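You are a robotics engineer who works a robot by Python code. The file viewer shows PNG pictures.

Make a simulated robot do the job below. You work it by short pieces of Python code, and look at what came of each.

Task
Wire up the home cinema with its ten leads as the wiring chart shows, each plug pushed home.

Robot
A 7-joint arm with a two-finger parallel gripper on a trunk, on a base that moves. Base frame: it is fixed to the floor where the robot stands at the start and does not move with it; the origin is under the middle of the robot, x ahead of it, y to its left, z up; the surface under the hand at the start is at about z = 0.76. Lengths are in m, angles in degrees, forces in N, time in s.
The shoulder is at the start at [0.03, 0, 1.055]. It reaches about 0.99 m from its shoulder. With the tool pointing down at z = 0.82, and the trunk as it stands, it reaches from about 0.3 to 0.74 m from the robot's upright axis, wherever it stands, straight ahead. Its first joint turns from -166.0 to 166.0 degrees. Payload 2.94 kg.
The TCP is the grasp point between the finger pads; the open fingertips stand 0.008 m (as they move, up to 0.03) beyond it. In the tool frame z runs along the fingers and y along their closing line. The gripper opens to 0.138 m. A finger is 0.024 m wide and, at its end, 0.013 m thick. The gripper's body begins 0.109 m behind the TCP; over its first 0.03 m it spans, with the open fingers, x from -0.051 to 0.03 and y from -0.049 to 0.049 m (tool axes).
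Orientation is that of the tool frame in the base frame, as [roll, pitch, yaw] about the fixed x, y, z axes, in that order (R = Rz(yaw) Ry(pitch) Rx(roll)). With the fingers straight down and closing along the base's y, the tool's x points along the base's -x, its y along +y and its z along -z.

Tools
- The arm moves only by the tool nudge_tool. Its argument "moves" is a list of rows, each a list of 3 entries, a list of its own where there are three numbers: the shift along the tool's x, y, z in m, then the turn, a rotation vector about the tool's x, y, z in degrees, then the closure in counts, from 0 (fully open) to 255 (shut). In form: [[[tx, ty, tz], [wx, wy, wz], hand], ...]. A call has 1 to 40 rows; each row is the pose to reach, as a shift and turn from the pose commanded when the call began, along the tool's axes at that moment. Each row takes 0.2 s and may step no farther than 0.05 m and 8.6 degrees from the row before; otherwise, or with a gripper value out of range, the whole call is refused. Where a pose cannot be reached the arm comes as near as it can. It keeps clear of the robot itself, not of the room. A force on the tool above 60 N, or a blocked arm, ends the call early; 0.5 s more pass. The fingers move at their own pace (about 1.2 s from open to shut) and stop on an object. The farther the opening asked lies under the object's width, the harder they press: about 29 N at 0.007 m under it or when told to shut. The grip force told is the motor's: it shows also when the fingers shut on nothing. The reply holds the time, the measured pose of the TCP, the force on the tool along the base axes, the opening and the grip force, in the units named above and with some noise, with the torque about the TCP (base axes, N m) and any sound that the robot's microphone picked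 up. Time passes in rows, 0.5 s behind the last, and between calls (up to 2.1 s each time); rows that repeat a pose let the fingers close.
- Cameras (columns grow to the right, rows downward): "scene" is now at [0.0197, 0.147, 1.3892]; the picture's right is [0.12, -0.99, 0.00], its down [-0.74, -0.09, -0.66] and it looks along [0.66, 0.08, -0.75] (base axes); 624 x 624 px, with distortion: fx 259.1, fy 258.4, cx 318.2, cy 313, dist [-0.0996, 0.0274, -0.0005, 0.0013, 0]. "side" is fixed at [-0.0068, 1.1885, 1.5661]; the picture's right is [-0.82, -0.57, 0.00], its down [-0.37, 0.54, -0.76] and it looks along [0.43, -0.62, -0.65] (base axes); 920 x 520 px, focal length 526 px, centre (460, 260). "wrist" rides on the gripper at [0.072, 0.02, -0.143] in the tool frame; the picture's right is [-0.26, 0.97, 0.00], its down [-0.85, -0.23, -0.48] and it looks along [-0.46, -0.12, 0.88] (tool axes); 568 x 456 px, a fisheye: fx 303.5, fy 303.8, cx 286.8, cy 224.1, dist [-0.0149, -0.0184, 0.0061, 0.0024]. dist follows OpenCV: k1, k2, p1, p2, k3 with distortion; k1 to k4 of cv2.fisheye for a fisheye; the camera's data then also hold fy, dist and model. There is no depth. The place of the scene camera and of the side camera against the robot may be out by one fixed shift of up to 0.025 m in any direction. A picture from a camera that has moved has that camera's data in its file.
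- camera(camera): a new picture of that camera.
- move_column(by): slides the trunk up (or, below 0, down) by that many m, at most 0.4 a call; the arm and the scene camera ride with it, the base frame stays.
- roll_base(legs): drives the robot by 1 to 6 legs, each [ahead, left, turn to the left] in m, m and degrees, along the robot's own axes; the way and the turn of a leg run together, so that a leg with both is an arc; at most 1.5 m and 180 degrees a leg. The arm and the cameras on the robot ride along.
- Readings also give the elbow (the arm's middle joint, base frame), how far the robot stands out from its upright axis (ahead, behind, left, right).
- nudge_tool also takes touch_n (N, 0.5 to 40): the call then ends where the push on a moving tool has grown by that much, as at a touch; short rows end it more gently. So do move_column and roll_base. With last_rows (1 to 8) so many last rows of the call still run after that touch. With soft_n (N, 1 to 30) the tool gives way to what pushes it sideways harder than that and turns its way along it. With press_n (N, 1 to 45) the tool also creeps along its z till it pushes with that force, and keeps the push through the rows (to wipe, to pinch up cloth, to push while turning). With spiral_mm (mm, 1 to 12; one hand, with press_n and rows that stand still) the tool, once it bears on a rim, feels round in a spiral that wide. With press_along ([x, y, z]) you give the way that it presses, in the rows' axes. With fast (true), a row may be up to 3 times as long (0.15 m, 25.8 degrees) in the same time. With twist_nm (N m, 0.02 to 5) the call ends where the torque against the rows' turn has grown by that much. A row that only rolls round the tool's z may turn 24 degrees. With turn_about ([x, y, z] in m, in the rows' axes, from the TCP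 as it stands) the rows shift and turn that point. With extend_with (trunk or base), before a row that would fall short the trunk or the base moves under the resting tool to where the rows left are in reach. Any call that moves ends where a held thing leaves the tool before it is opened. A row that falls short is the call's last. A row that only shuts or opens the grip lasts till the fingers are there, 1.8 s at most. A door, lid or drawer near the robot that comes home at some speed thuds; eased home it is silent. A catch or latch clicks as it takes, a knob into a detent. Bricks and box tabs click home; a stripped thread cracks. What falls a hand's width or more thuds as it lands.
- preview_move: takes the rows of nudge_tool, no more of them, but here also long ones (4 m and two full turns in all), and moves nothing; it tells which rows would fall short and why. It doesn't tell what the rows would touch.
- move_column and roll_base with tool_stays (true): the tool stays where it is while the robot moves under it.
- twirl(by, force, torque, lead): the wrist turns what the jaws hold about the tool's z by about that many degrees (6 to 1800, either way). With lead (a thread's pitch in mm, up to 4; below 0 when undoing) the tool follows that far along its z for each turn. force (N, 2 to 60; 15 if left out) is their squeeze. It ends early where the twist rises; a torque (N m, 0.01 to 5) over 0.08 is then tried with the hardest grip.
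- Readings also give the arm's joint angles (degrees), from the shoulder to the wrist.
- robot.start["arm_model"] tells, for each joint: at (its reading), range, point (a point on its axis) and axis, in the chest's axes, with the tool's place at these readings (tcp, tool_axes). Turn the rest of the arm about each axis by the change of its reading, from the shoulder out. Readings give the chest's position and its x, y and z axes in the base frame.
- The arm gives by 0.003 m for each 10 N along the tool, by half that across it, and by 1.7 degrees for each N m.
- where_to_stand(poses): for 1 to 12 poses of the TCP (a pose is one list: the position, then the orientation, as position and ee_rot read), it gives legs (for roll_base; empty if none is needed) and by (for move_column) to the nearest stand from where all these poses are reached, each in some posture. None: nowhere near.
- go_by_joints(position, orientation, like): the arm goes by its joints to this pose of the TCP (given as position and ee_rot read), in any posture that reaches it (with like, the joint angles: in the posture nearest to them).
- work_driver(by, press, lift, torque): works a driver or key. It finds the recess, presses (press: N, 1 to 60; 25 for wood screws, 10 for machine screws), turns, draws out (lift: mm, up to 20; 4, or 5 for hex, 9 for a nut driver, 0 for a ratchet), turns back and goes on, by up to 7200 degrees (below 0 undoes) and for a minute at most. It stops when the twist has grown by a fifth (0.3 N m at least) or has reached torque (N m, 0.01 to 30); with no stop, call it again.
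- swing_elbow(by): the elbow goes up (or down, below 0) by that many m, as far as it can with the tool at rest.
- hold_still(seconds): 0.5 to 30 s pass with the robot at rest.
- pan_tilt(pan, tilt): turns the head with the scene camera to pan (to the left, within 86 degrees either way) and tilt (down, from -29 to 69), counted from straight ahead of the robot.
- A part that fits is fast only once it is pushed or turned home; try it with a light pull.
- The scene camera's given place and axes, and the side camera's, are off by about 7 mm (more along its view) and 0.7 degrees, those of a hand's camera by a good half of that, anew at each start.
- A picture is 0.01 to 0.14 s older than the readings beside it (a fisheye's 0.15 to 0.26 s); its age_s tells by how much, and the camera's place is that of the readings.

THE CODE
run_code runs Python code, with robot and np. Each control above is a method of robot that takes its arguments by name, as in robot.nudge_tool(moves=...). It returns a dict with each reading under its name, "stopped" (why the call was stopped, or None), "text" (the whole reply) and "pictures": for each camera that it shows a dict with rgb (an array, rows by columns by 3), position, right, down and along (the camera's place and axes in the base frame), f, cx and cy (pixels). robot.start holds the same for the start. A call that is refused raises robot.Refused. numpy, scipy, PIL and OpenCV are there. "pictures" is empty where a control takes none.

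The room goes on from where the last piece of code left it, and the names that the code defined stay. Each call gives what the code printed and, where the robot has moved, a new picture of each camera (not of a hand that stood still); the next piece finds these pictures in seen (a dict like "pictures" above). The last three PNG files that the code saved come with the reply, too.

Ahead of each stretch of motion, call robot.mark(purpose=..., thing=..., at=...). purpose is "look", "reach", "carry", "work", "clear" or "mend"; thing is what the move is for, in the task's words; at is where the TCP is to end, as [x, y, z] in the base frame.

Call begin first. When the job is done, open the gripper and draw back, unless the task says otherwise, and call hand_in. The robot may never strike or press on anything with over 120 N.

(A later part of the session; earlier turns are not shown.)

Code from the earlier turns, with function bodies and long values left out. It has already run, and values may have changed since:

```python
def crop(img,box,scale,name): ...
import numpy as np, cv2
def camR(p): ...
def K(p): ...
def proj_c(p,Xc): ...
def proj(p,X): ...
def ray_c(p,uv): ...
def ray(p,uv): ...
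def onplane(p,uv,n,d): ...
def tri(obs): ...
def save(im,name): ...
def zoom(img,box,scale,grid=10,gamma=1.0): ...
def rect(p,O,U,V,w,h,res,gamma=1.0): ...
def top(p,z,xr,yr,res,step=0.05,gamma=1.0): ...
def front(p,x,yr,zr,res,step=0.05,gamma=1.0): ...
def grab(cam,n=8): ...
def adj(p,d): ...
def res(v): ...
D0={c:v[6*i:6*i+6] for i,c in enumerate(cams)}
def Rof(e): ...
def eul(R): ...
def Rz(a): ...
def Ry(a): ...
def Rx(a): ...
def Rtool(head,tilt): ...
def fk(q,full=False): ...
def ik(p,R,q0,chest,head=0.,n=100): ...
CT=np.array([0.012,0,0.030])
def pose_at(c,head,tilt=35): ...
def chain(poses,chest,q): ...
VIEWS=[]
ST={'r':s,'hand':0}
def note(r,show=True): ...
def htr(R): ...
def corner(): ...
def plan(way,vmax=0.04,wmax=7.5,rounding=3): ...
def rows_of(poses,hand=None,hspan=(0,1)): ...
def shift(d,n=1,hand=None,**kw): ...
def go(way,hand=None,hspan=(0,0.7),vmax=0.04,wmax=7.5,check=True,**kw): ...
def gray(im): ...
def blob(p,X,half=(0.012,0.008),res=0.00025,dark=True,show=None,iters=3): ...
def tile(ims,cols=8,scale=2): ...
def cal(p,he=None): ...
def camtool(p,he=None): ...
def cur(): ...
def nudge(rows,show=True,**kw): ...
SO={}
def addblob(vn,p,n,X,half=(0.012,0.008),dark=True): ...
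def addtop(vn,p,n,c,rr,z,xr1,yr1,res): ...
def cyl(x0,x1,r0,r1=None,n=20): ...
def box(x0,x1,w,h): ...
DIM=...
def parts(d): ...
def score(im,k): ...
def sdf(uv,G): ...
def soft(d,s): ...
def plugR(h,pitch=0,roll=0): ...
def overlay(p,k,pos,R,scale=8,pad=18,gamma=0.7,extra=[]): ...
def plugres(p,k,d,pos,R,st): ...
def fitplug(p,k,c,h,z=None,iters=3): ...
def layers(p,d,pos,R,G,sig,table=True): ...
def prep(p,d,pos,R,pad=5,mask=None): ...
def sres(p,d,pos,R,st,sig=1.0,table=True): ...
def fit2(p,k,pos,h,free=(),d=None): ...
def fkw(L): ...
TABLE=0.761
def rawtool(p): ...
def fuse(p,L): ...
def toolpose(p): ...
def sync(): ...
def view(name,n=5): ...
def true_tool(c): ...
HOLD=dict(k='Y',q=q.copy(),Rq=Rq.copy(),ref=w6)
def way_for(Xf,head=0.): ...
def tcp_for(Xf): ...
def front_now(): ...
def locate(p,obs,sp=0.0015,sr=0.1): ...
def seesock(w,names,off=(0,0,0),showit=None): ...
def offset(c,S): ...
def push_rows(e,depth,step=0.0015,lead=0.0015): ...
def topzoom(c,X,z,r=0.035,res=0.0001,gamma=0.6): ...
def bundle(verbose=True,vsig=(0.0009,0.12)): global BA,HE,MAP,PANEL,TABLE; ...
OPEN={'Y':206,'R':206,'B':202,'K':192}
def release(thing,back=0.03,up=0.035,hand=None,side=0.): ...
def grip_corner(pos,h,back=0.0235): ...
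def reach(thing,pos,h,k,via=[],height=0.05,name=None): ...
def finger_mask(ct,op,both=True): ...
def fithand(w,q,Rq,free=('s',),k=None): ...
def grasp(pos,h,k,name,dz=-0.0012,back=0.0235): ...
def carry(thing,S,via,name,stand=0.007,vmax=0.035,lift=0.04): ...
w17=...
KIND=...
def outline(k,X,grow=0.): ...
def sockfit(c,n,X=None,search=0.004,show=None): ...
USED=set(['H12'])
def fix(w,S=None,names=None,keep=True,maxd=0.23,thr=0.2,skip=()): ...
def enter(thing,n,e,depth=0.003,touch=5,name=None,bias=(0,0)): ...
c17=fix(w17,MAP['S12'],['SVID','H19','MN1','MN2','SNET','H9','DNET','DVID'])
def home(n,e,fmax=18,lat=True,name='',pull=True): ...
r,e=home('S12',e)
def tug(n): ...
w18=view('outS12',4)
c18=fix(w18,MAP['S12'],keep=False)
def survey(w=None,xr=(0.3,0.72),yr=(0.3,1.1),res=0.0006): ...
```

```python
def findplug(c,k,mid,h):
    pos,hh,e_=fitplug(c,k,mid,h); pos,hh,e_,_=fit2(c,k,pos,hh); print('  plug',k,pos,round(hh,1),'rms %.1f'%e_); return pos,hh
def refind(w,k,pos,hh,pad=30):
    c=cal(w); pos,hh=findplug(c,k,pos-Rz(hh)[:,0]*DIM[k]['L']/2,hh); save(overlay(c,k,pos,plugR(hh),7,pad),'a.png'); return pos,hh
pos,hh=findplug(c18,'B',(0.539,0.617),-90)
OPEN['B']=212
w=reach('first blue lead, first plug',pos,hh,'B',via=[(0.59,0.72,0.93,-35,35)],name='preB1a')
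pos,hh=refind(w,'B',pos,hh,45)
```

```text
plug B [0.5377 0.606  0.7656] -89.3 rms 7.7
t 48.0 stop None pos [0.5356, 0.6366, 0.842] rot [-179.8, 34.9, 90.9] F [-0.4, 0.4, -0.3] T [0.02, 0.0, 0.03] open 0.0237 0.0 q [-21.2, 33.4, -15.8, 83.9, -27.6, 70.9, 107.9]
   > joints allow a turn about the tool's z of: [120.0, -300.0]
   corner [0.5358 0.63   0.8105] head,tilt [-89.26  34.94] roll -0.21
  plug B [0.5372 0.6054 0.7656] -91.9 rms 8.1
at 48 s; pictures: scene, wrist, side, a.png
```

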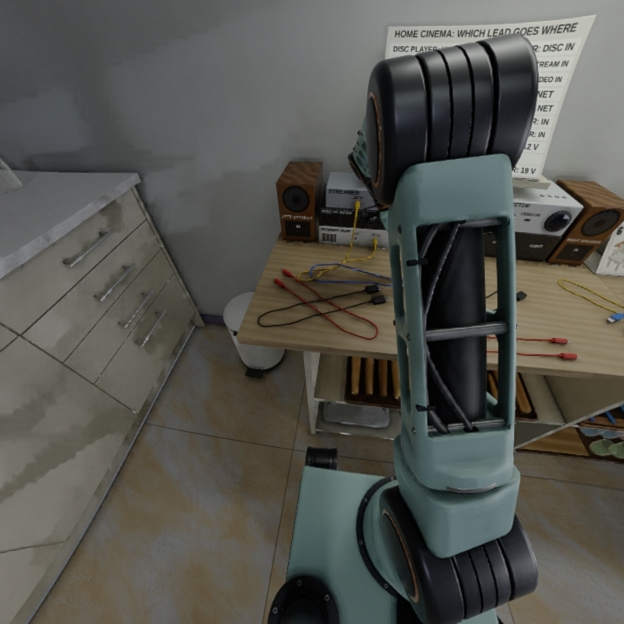

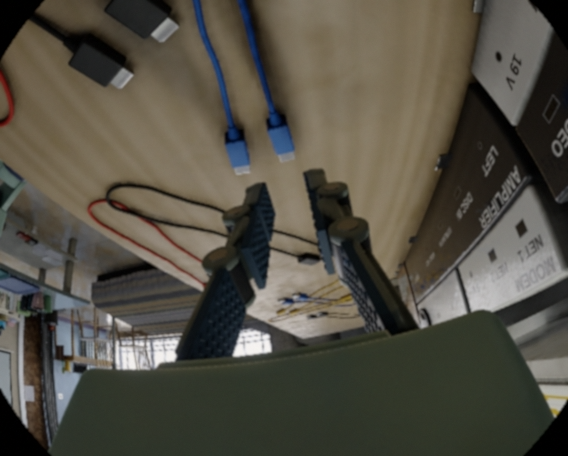

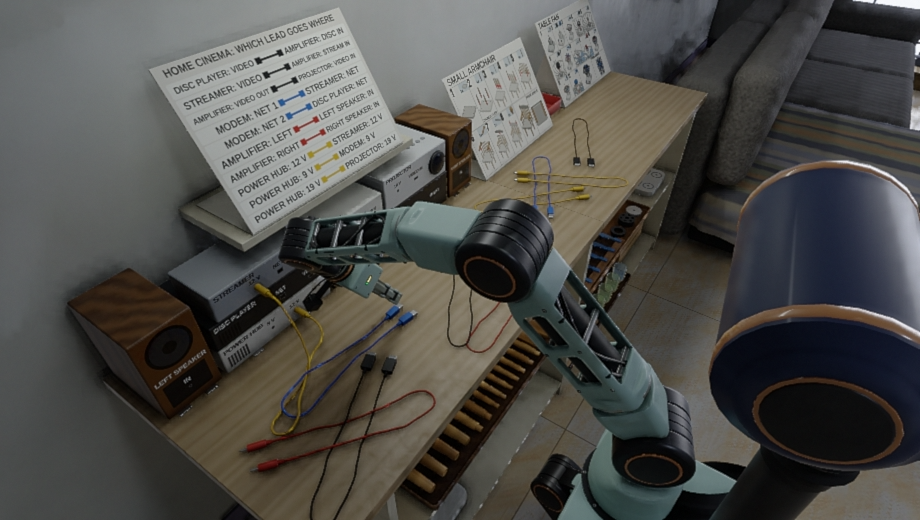

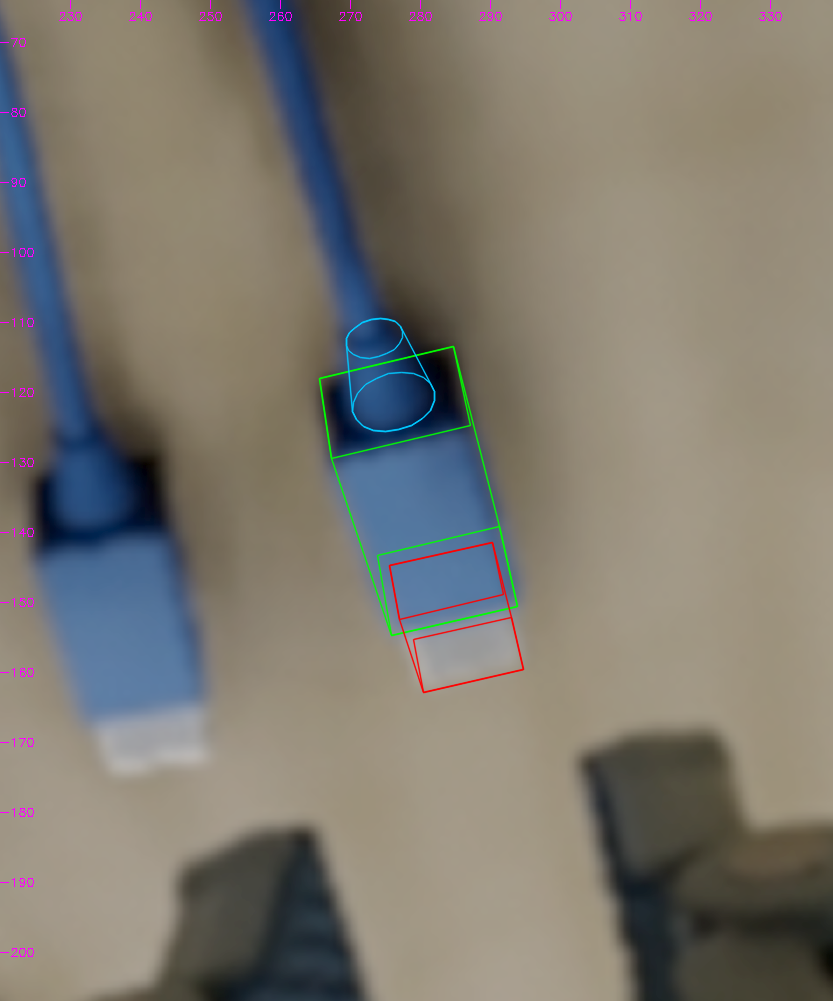

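```python
import inspect
def grasp(pos,h,k,name,dz=-0.0015,back=0.0235):
    g=grip_corner(pos,h,back); z=TABLE+dz
    poses=plan([(g[0],g[1],z+0.022,h,35),(g[0],g[1],z+0.004,h,35)],0.022)
    poses+=[(poses[-1][0]-[0,0,a],poses[-1][1]) for a in (0.0028,0.004)]
    rows=rows_of(poses); rows.append([rows[-1][0],rows[-1][1],255])
    r=nudge(rows); w=view(name,4)
    p,R=cur(); hh=htr(R)[0]; Rq=R.T@plugR(hh)
    q=CT+Rq[:,0]*back+Rq[:,2]*(DIM[k]['h']/2); q[1]=0
    HOLD.clear(); HOLD.update(k=k,q=q,Rq=Rq,ref=w)
    q2,_=fithand(w,q,Rq); HOLD['q']=q2
    print('  corner is %.1f mm behind the front'%((q2-CT)@Rq[:,0]*1e3))
    save(overlay(camtool(w),k,q2,Rq,9,22,0.6),'g.png')
    return w
c_=fix(w,[PANEL,0.56,0.82],maxd=0.16); print(true_tool(c_)[0]-cur()[0])
w=grasp(pos+[0.0015,0,0],-91.5,'B','gripB1a')
c_=fix(w,[PANEL,0.58,0.82],maxd=0.14); t_,R_=true_tool(c_); print('corner over table mm',((t_+R_@CT)[2]-TABLE)*1e3)
```

```text
shift mm [-0.03  1.11  1.24] deg [ 0.12 -0.09  0.14] px {'H19': (-0.0, -0.1), 'M9': (-0.0, -0.4), 'MN1': (-0.0, 0.3), 'MN2': (-0.0, 0.0), 'DVID': (-0.0, -0.0), 'ALEFT': (0.1, 0.1)}
[0.0004 0.0012 0.0009]
t 49.9 stop None pos [0.5399, 0.6365, 0.791] rot [-179.9, 35.0, 88.2] F [0.7, -0.3, 2.7] T [-0.03, -0.01, 0.03] open 0.0152 28.4 q [-21.1, 38.6, -16.3, 84.4, -26.6, 67.1, 112.2]
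   > joints allow a turn about the tool's z of: [120.0, -300.0]
   corner [0.5399 0.6293 0.759 ] head,tilt [-91.81  35.02] roll -0.10
  in hand {'s': np.float64(2.78)} rms 10.3
  corner is 26.3 mm behind the front
  shift mm [-1.09 -0.43 -0.16] deg [ 0.18 -0.06  0.18] px {'H19': (-0.0, -0.1), 'M9': (1.1, -1.2), 'MN1': (-0.2, 0.1), 'MN2': (-0.2, 0.1), 'ALEFT': (0.1, 0.2)}
corner over table mm -1.3189408738675246
at 50 s; pictures: scene, wrist, side, g.png, s.png
```

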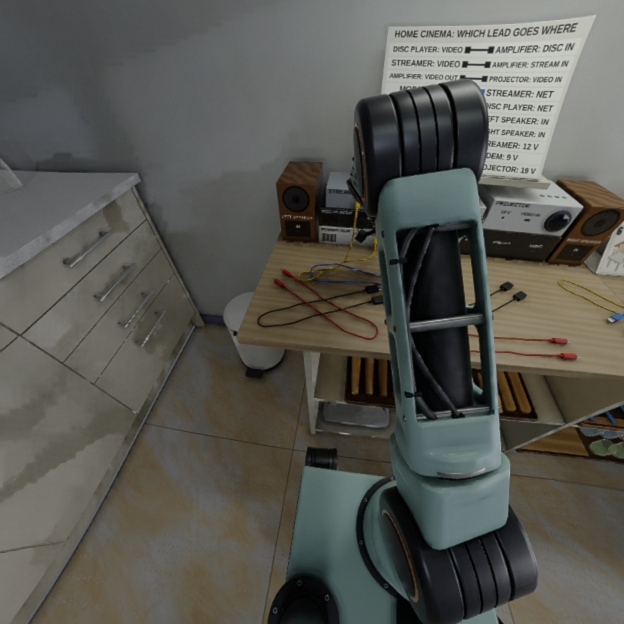

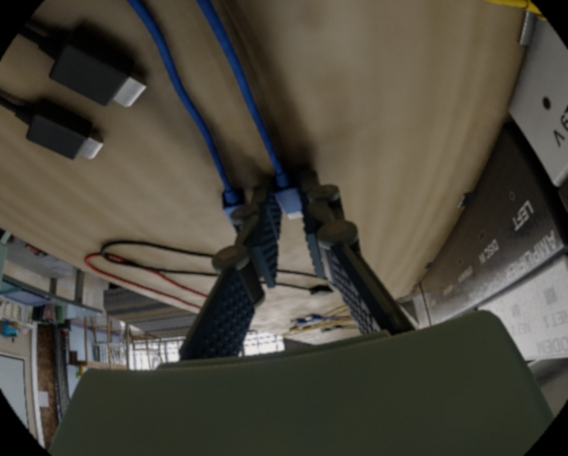

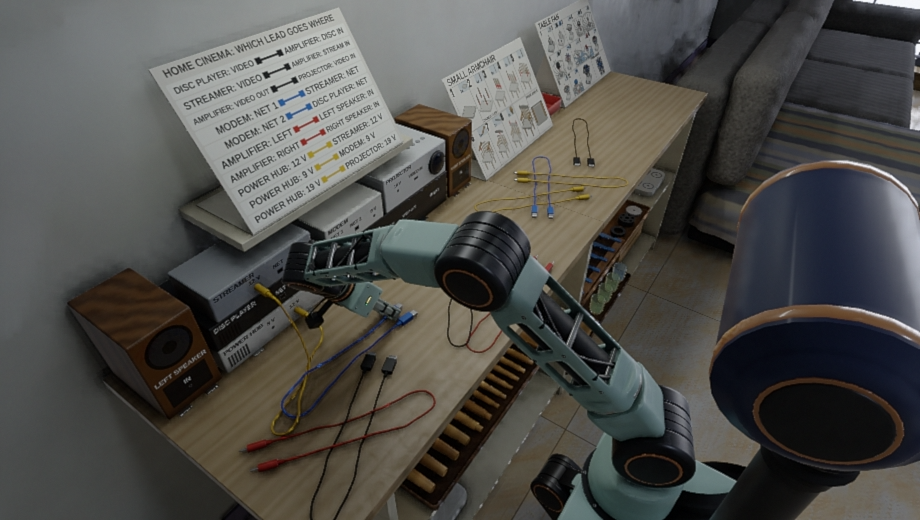

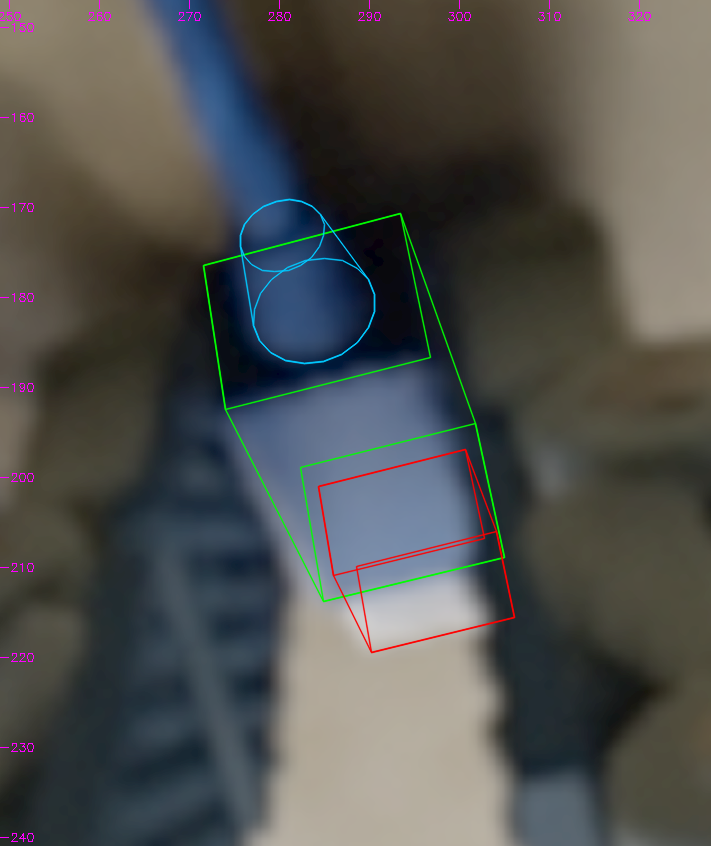

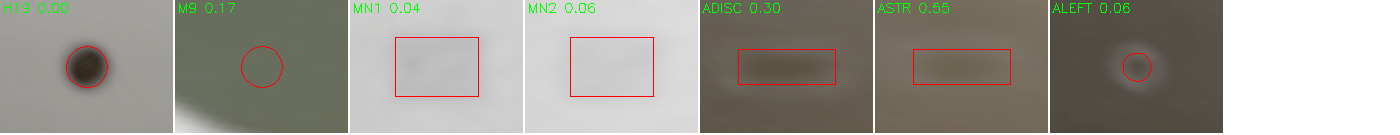

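```python
for k in [('gripB1a','M9'),('gripB1a','MN1'),('gripB1a','MN2'),('preB1a','M9')]: SO.pop(k,None)
c_=fix(w,names=['H19','ALEFT','ADISC'],thr=0.35,keep=False); t_,R_=true_tool(c_); print('corner over table mm',((t_+R_@CT)[2]-TABLE)*1e3, 'front',t_+R_@HOLD['q'])
HOLD['q']=HOLD['q']+HOLD['Rq'][:,2]*0.0005-HOLD['Rq'][:,0]*0.0009
w=carry('first blue lead, plug for DISC PLAYER NET',MAP['DNET'],[(0.565,0.70,0.835,-40,35)],'preDNET')
c_=fix(w,MAP['DNET'],skip=('DNET',)); e=offset(c_,MAP['DNET'])
```

```text
shift mm [-0.29 -0.18 -0.55] deg [0.01 0.02 0.05] px {'H19': (-0.0, -0.0), 'ALEFT': (0.0, 0.2), 'ADISC': (0.0, -0.1)}
corner over table mm -1.238647962354844 front [0.539  0.6028 0.7644]
t 53.8 stop None pos [0.6374, 0.7617, 0.865] rot [179.9, 35.1, -179.8] F [0.4, 0.4, 0.2] T [-0.02, -0.01, 0.01] open 0.0152 29.2 q [-0.6, 22.9, 9.3, 95.8, -17.8, 27.6, 21.5]
   > joints allow a turn about the tool's z of: [210.0, -220.0]
   corner [0.6466 0.7618 0.8339] head,tilt [ 0.26 35.15] roll 0.08
  nose-socket mm [-7.88  1.18 -0.29] plug roll,pitch(down+),yaw [ 0.18 -0.13  0.26]
  shift mm [-0.85 -1.12 -0.82] deg [-0.13  0.05  0.05] px {'H9': (0.3, -0.1), 'H19': (0.0, -0.0), 'SNET': (-0.1, -0.1), 'MN1': (0.0, 0.2), 'MN2': (0.0, -0.1), 'DVID': (-0.1, 0.1), 'LS': (-0.0, 0.0), 'ALEFT': (-0.0, 0.1)}
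  nose-socket mm [-8.79 -0.01 -1.22] plug roll,pitch(down+),yaw [ 0.05 -0.08  0.31]
at 54 s; pictures: scene, wrist, side, f.png, g.png, s.png
```

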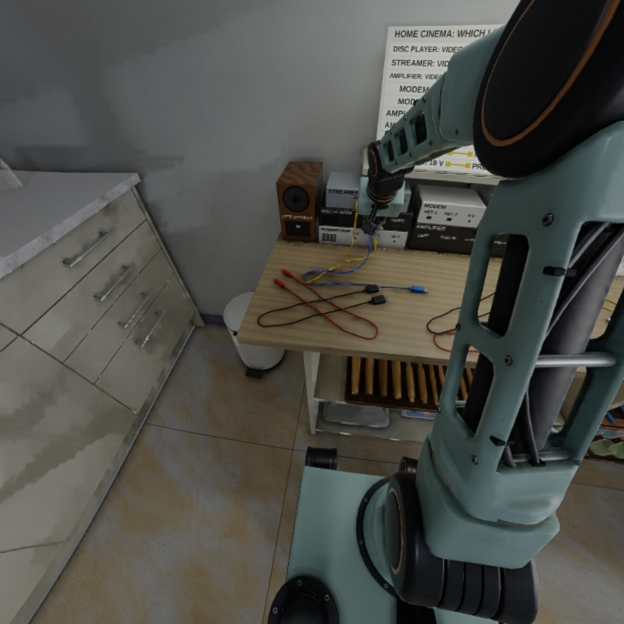

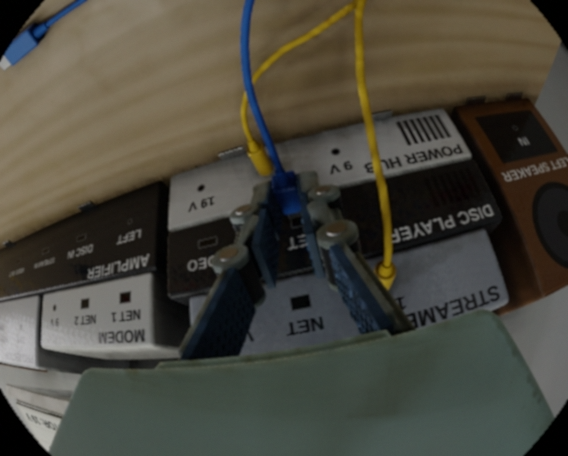

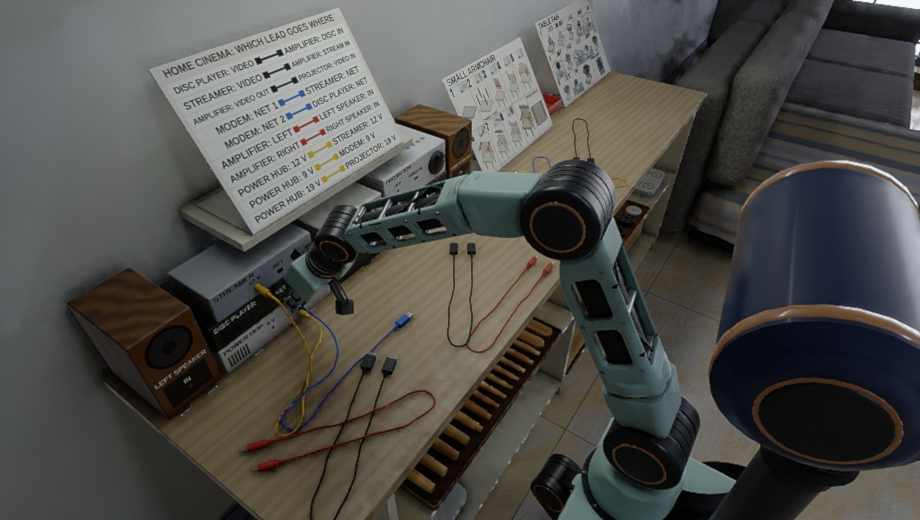

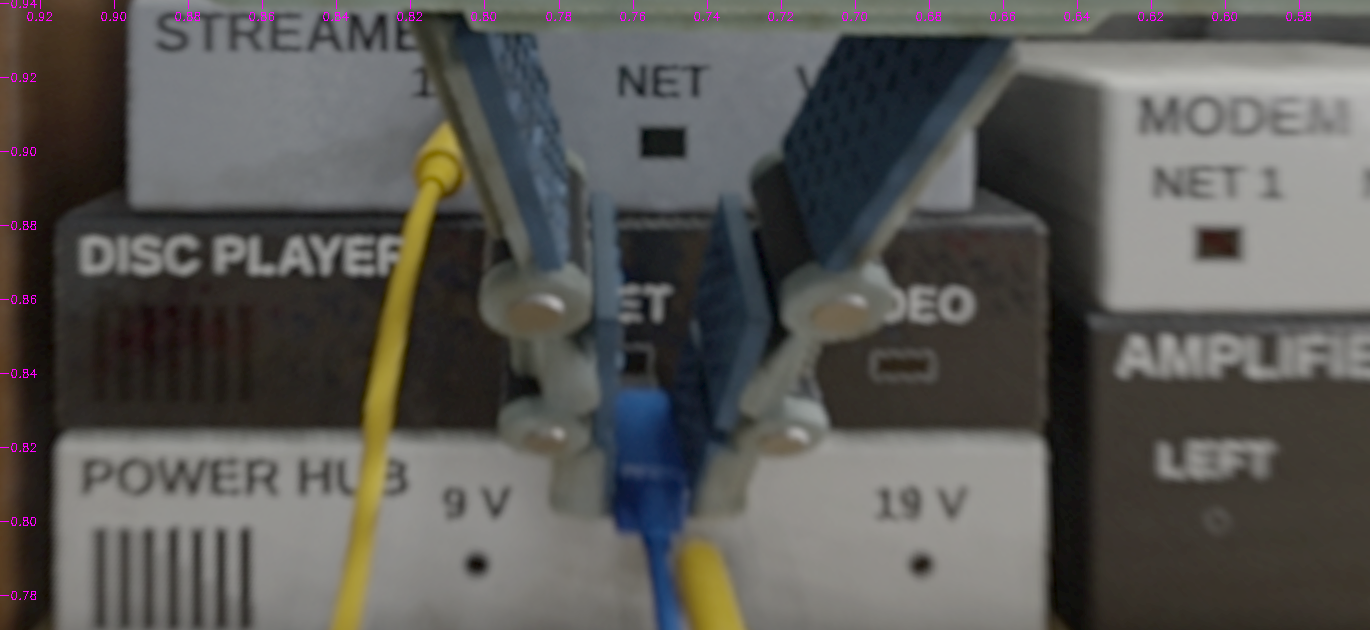

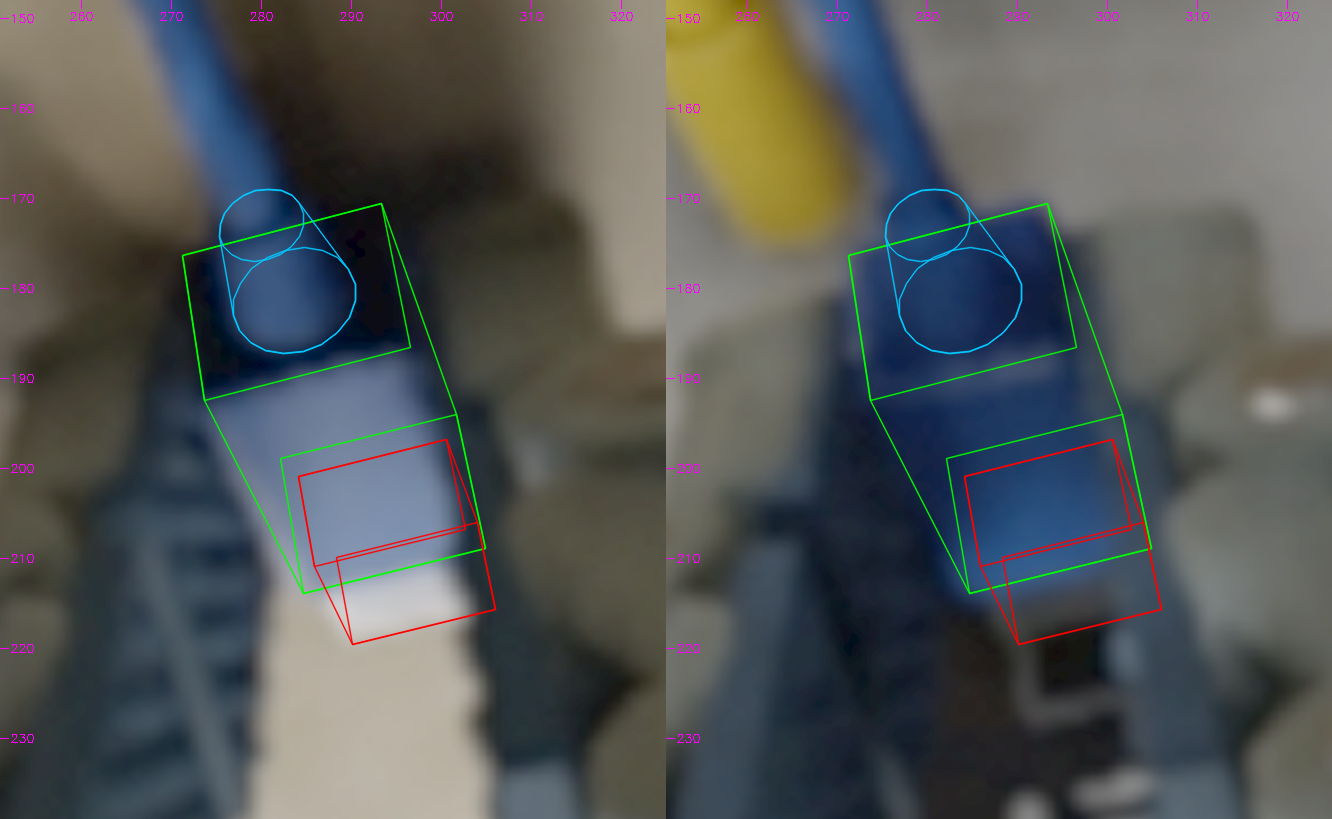

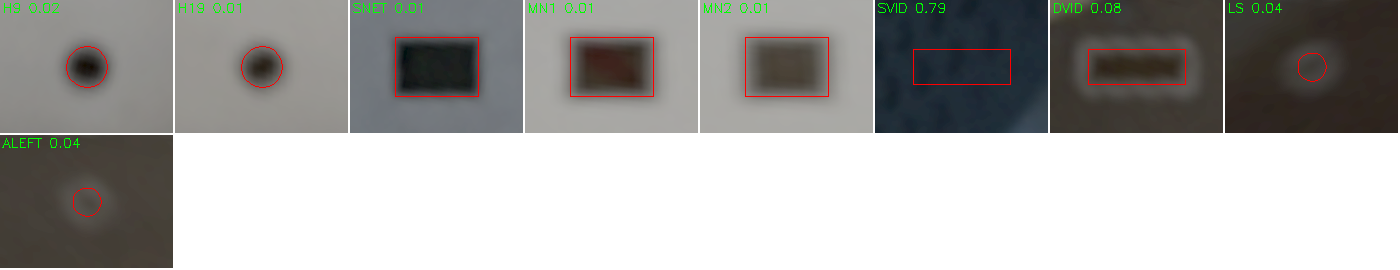

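```python
r,e=enter('push the blue plug home in DISC PLAYER NET','DNET',e,depth=0.005,touch=6)
```

```text
t 55.7 stop None pos [0.653, 0.7612, 0.8657] rot [180.0, 35.0, -179.8] F [-1.1, -0.5, 0.2] T [-0.02, 0.05, -0.04] open 0.0152 29.2 q [-0.5, 24.9, 9.4, 92.7, -17.7, 29.0, 20.9]
   > joints allow a turn about the tool's z of: [210.0, -220.0]
   corner [0.6593 0.7609 0.8338] head,tilt [ 0.19 34.92] roll -0.02
  shift mm [-1.36  0.18 -0.01] deg [-0.03 -0.02  0.03] px {'H9': (0.3, -0.1), 'H19': (-0.1, -0.0), 'SNET': (-0.1, -0.1), 'MN1': (-0.1, 0.2), 'MN2': (0.0, -0.1), 'DVID': (0.0, 0.0), 'LS': (-0.0, 0.0), 'ALEFT': (0.0, 0.3)}
  nose-socket mm [ 3.59  0.39 -0.49] plug roll,pitch(down+),yaw [0.04 0.08 0.21]
at 56 s; pictures: scene, wrist, side, s.png, g.png
```

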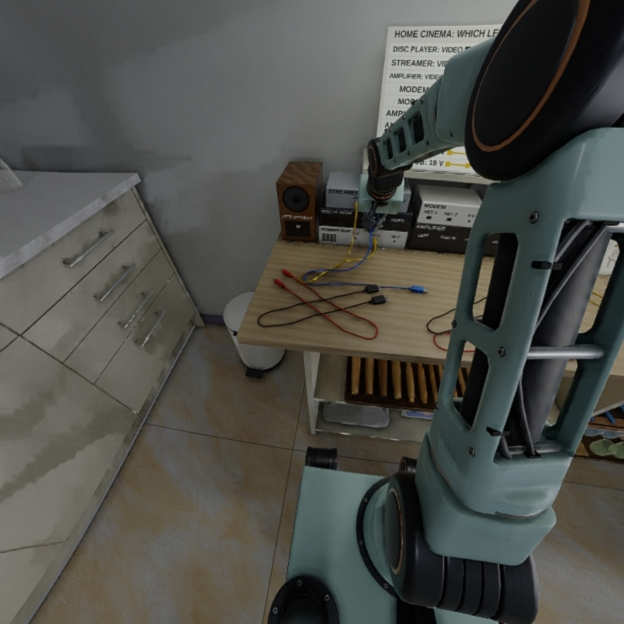

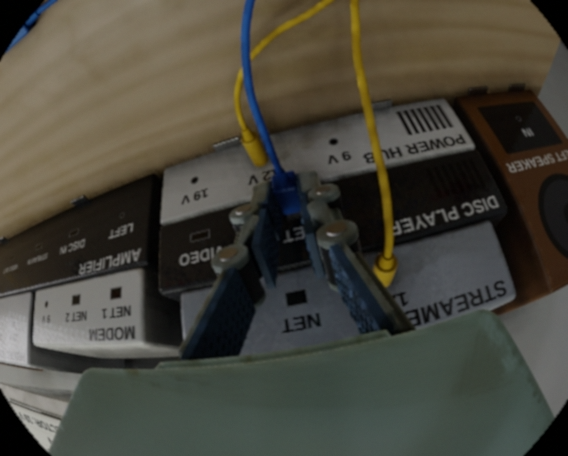

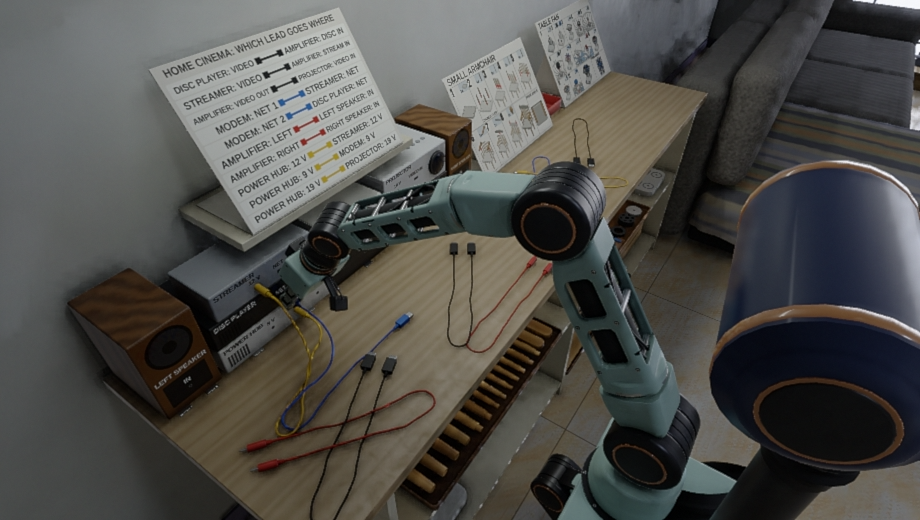

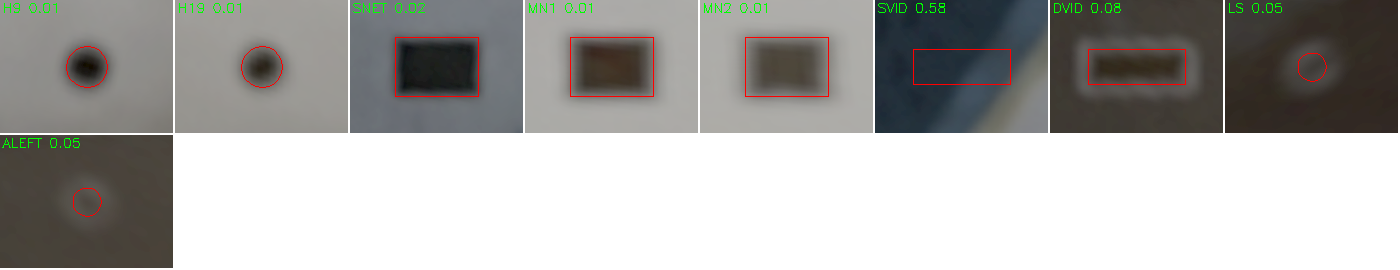

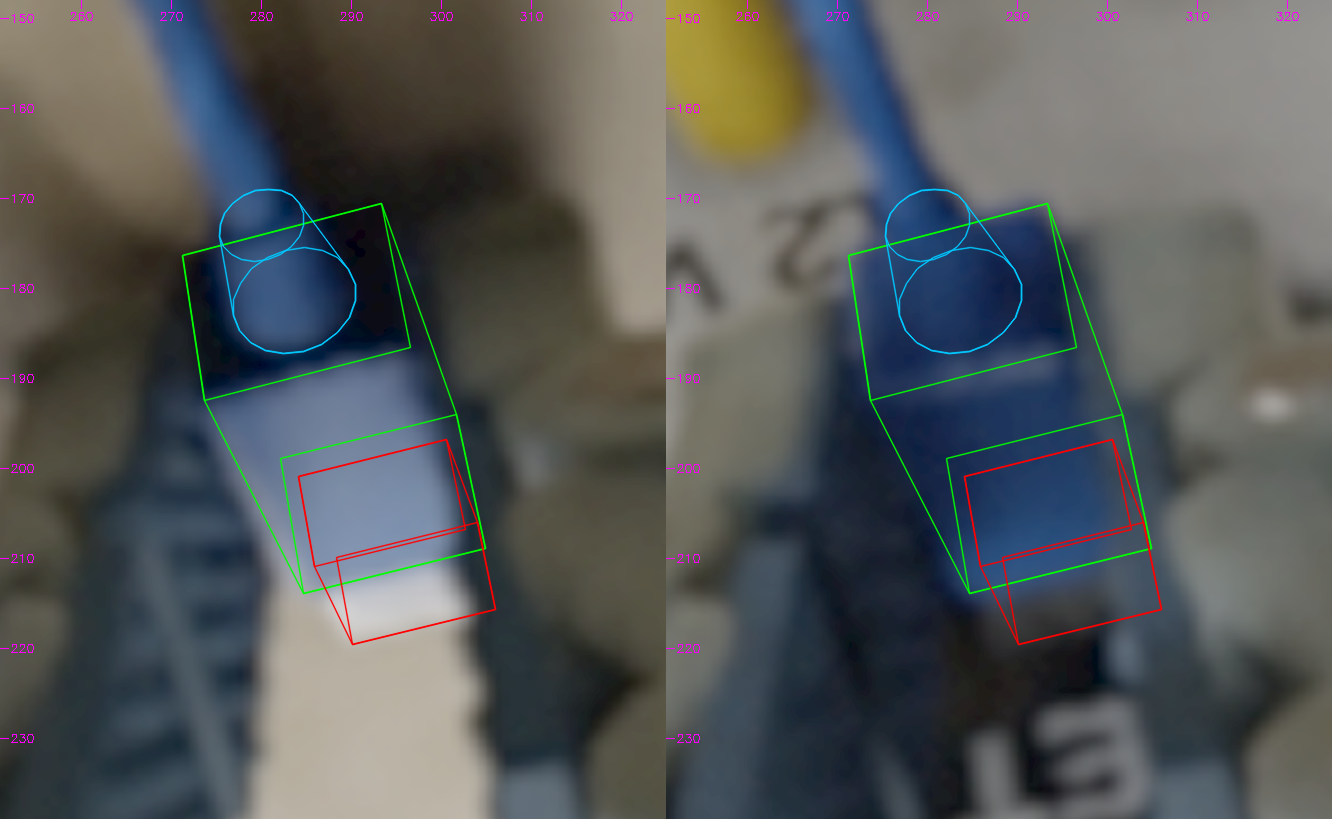

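```python
r,e=home('DNET',e)
```

```text
t 57.7 stop None pos [0.6612, 0.7611, 0.8671] rot [179.8, 34.2, -179.8] F [-19.2, -1.6, 2.0] T [0.02, 0.33, -0.03] open 0.0152 28.9 q [-0.1, 27.0, 9.9, 89.1, -17.0, 31.3, 19.7]
   > joints allow a turn about the tool's z of: [210.0, -220.0]
   > heard: snap
   corner [0.6685 0.761  0.8355] head,tilt [ 0.23 34.19] roll 0.03
  shift mm [-0.14 -0.33 -1.51] deg [-0.04 -0.08 -0.01] px {'H9': (0.4, -0.0), 'H19': (-0.0, -0.0), 'SNET': (-0.2, -0.2), 'MN1': (-0.1, 0.2), 'MN2': (-0.0, -0.1), 'DVID': (0.1, -0.0), 'LS': (-0.0, 0.0), 'ALEFT': (0.0, 0.4)}
  nose-socket mm [14.2  -0.07 -0.54] plug roll,pitch(down+),yaw [0.09 0.75 0.22]
t 58.6 stop None pos [0.6603, 0.7608, 0.8651] rot [179.8, 35.4, -179.8] F [6.1, 1.5, -2.3] T [0.03, -0.08, 0.04] open 0.0152 28.5 q [-0.3, 25.9, 9.4, 91.2, -17.4, 28.9, 20.4]
   > joints allow a turn about the tool's z of: [210.0, -220.0]
   corner [0.6682 0.7606 0.8346] head,tilt [ 0.26 35.43] roll 0.18
  shift mm [ 0.75  0.14 -0.22] deg [-0.11  0.23  0.03] px {'H9': (0.2, -0.2), 'H19': (-0.2, -0.1), 'SNET': (-0.1, -0.1), 'MN1': (0.1, 0.2), 'MN2': (0.2, -0.1), 'DVID': (-0.0, 0.0), 'LS': (-0.1, 0.2), 'ALEFT': (-0.1, 0.2)}
  nose-socket mm [14.03 -0.04 -0.3 ] plug roll,pitch(down+),yaw [ 0.17 -0.19  0.29]
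at 59 s; pictures: scene, wrist, side, g.png, s.png
```

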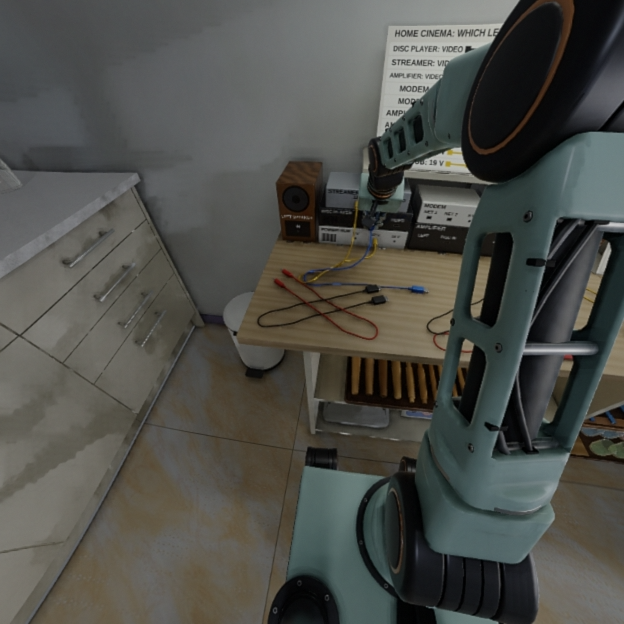

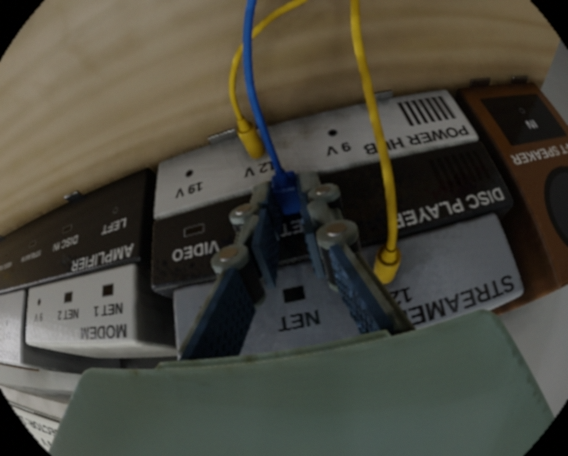

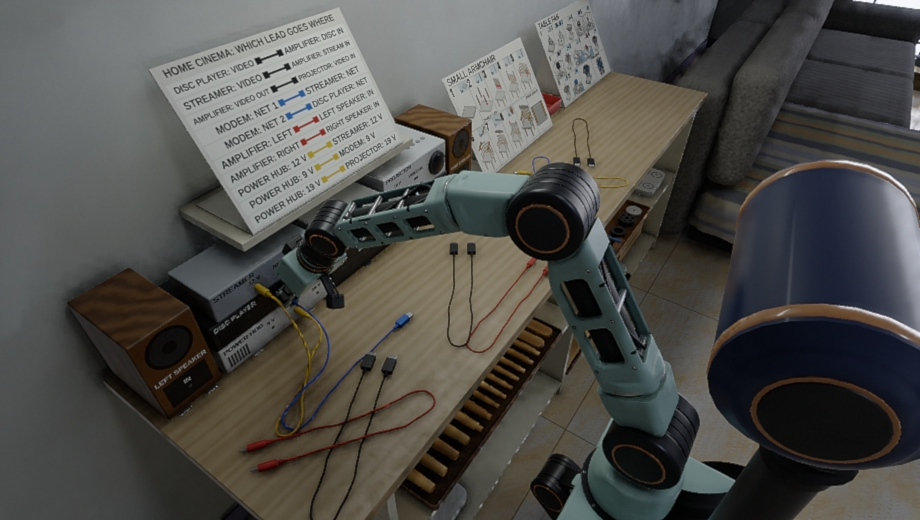

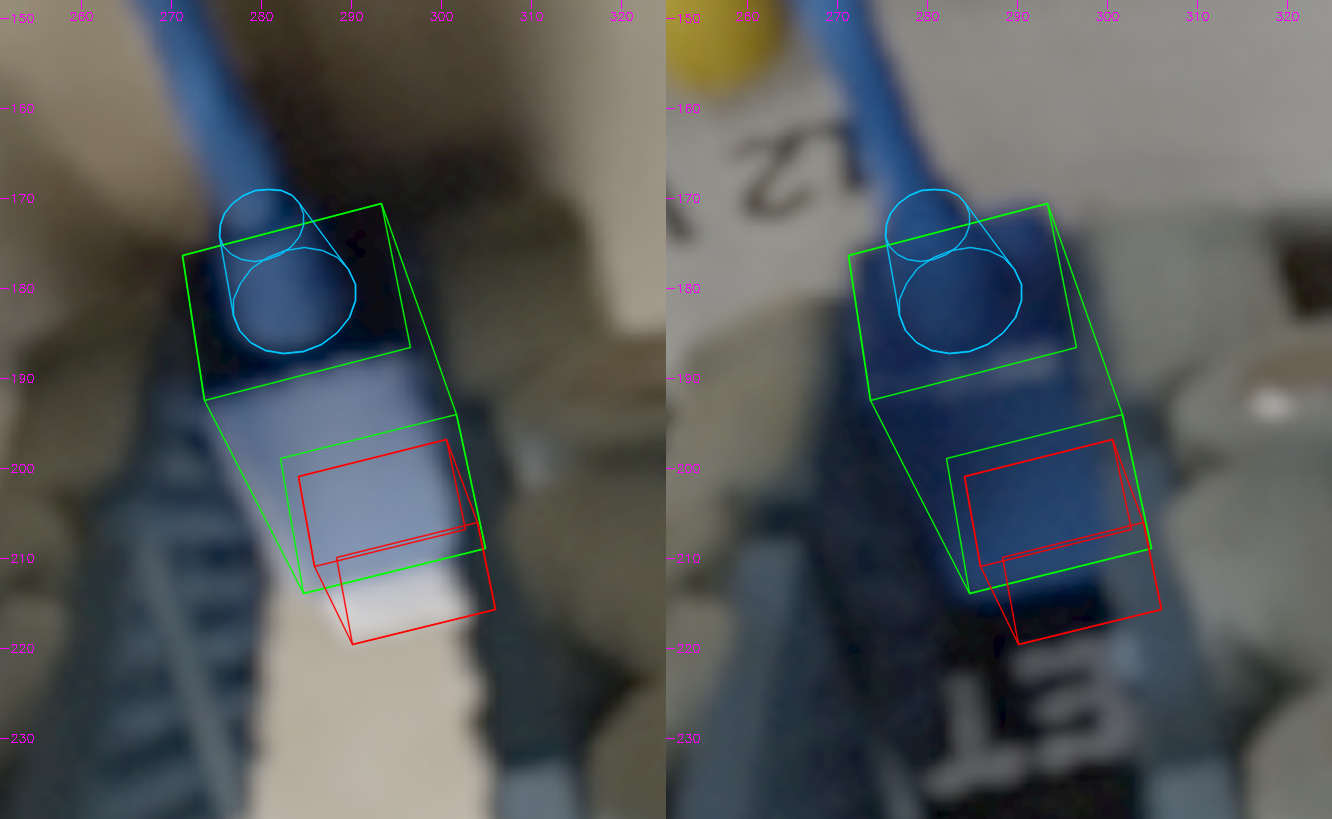

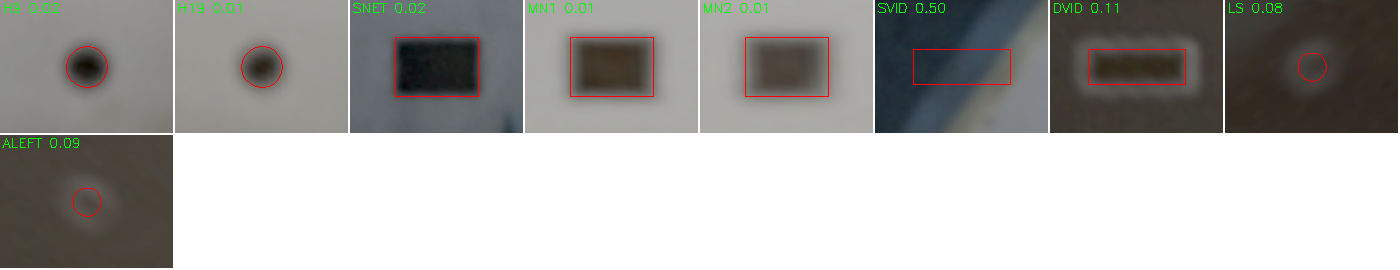

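```python
AXH={'Y':0.00645,'B':0.0069,'R':0.0062,'K':0.006}
DIM['B'].update(w=0.0146,h=0.013,nl=0.014)
def hidden(uv,op):
    s_=max(0,(op-0.0128))*820
    Lf=np.array([(253-s_,180),(275-s_,178),(283-s_,215),(278-s_,288),(243-s_*.5,355),(178-s_*.4,362),(213-s_,258),(230-s_,210)],np.float32)
    Rf=np.array([(296+s_,170),(316+s_,168),(340+s_,188),(357+s_,228),(416+s_*.4,330),(355+s_*.5,338),(313+s_,280),(300+s_,230)],np.float32)
    Bd=np.array([(40,460),(80,370),(160,362),(390,330),(490,309),(570,430),(570,460)],np.float32)
    return any(cv2.pointPolygonTest(P_,(float(uv[0]),float(uv[1])),True)>-7 for P_ in (Lf,Rf,Bd))
def fix(w,S=None,names=None,keep=True,maxd=0.23,thr=0.2,skip=()):
    c=cal(w); show=[]; obs={}
    near=np.array(S) if S is not None else toolpose(w)[0]
    for n in (names or [n for n in KIND if n in MAP and n not in USED and n not in skip]):
        X=MAP[n]; Xc=(X-c['position'])@camR(c); uv=proj(c,X)
        if not names:
            if np.linalg.norm(X-near)>maxd or Xc[2]<0.03 or not(12<uv[0]<556 and 12<uv[1]<444) or hidden(uv,w['opening']): continue
            if np.hypot(uv[0]-287,uv[1]-224)>315: continue
        uv,Xb,sc=sockfit(c,n,search=0.003,show=show)
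        if sc<thr: obs[n]=uv
    cl=locate(w,obs,0.0013,0.15) if obs else c
    if keep:
        for n,uv in obs.items():
            if np.abs(proj(cl,MAP[n])-uv).max()<0.8: SO[(w['name'],n)]=uv
    if show: save(tile(show,8,1),'s.png')
    return cl
def grasp(pos,h,k,name,dz=-0.0015,back=0.023):
    g=grip_corner(pos,h,back); z=TABLE+dz
    poses=plan([(g[0],g[1],z+0.022,h,35),(g[0],g[1],z+0.004,h,35)],0.022)
    poses+=[(poses[-1][0]-[0,0,a],poses[-1][1]) for a in (0.0028,0.004)]
    rows=rows_of(poses); rows.append([rows[-1][0],rows[-1][1],255])
    r=nudge(rows); w=view(name,4)
    p,R=cur(); hh=htr(R)[0]; Rq=R.T@plugR(hh)
    q=CT+Rq[:,0]*back+Rq[:,2]*AXH[k]; q[1]=0
    HOLD.clear(); HOLD.update(k=k,q=q,Rq=Rq,ref=w)
    q2,_=fithand(w,q,Rq); HOLD['q']=q2
    print('  corner is %.1f mm behind the front'%((q2-CT)@Rq[:,0]*1e3))
    save(overlay(camtool(w),k,q2,Rq,9,22,0.6),'g.png')
    return w
w=VIEWS[-1]; pos,hh=findplug(cal([v_ for v_ in VIEWS if v_['name']=='preDNET'][0]),'B',(0.505,0.622),-98)
r=release('first blue lead, plug in DISC PLAYER NET',side=-0.003)
w=view('outDNET',3); c_=fix(w,MAP['DNET']); pos,hh=findplug(c_,'B',pos-Rz(hh)[:,0]*0.014,hh)
w=reach('first blue lead, second plug',pos,hh,'B',via=[(0.56,0.70,0.87,-40,35)],name='preB1b')
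pos,hh=refind(w,'B',pos,hh,45)
```

```text
plug B [0.5068 0.6152 0.7661] -89.6 rms 15.8
t 60.7 stop None pos [0.6294, 0.7573, 0.9018] rot [-179.8, 35.1, -179.5] F [0.2, -1.0, -0.3] T [0.0, -0.05, -0.02] open 0.0229 0.0 q [0.6, 19.4, 10.5, 94.8, -15.8, 32.1, 19.0]
   > joints allow a turn about the tool's z of: [210.0, -220.0]
   corner [0.6359 0.7581 0.8692] head,tilt [ 0.38 35.11] roll -0.26
  shift mm [ 0.89 -0.63 -0.37] deg [ 0.3  -0.01 -0.02] px {'H9': (0.3, 0.0), 'H19': (0.1, -0.1), 'SNET': (-0.0, -0.0), 'MN1': (0.0, 0.1), 'MN2': (0.1, -0.2), 'DVID': (-0.3, 0.1), 'LS': (-0.0, -0.0), 'ALEFT': (-0.1, 0.1)}
  plug B [0.5043 0.6139 0.7661] -91.6 rms 8.5
t 64.0 stop None pos [0.5037, 0.6449, 0.8416] rot [180.0, 34.9, 88.1] F [0.2, -0.7, -0.5] T [0.01, 0.02, 0.05] open 0.0229 0.1 q [-22.5, 29.9, -15.0, 89.6, -28.3, 71.1, 112.8]
   > joints allow a turn about the tool's z of: [120.0, -300.0]
   corner [0.5044 0.6378 0.8092] head,tilt [-91.87  34.8 ] roll -0.02
  plug B [0.5028 0.6131 0.7661] -94.9 rms 8.3
at 64 s; pictures: scene, wrist, side, s.png, a.png
```

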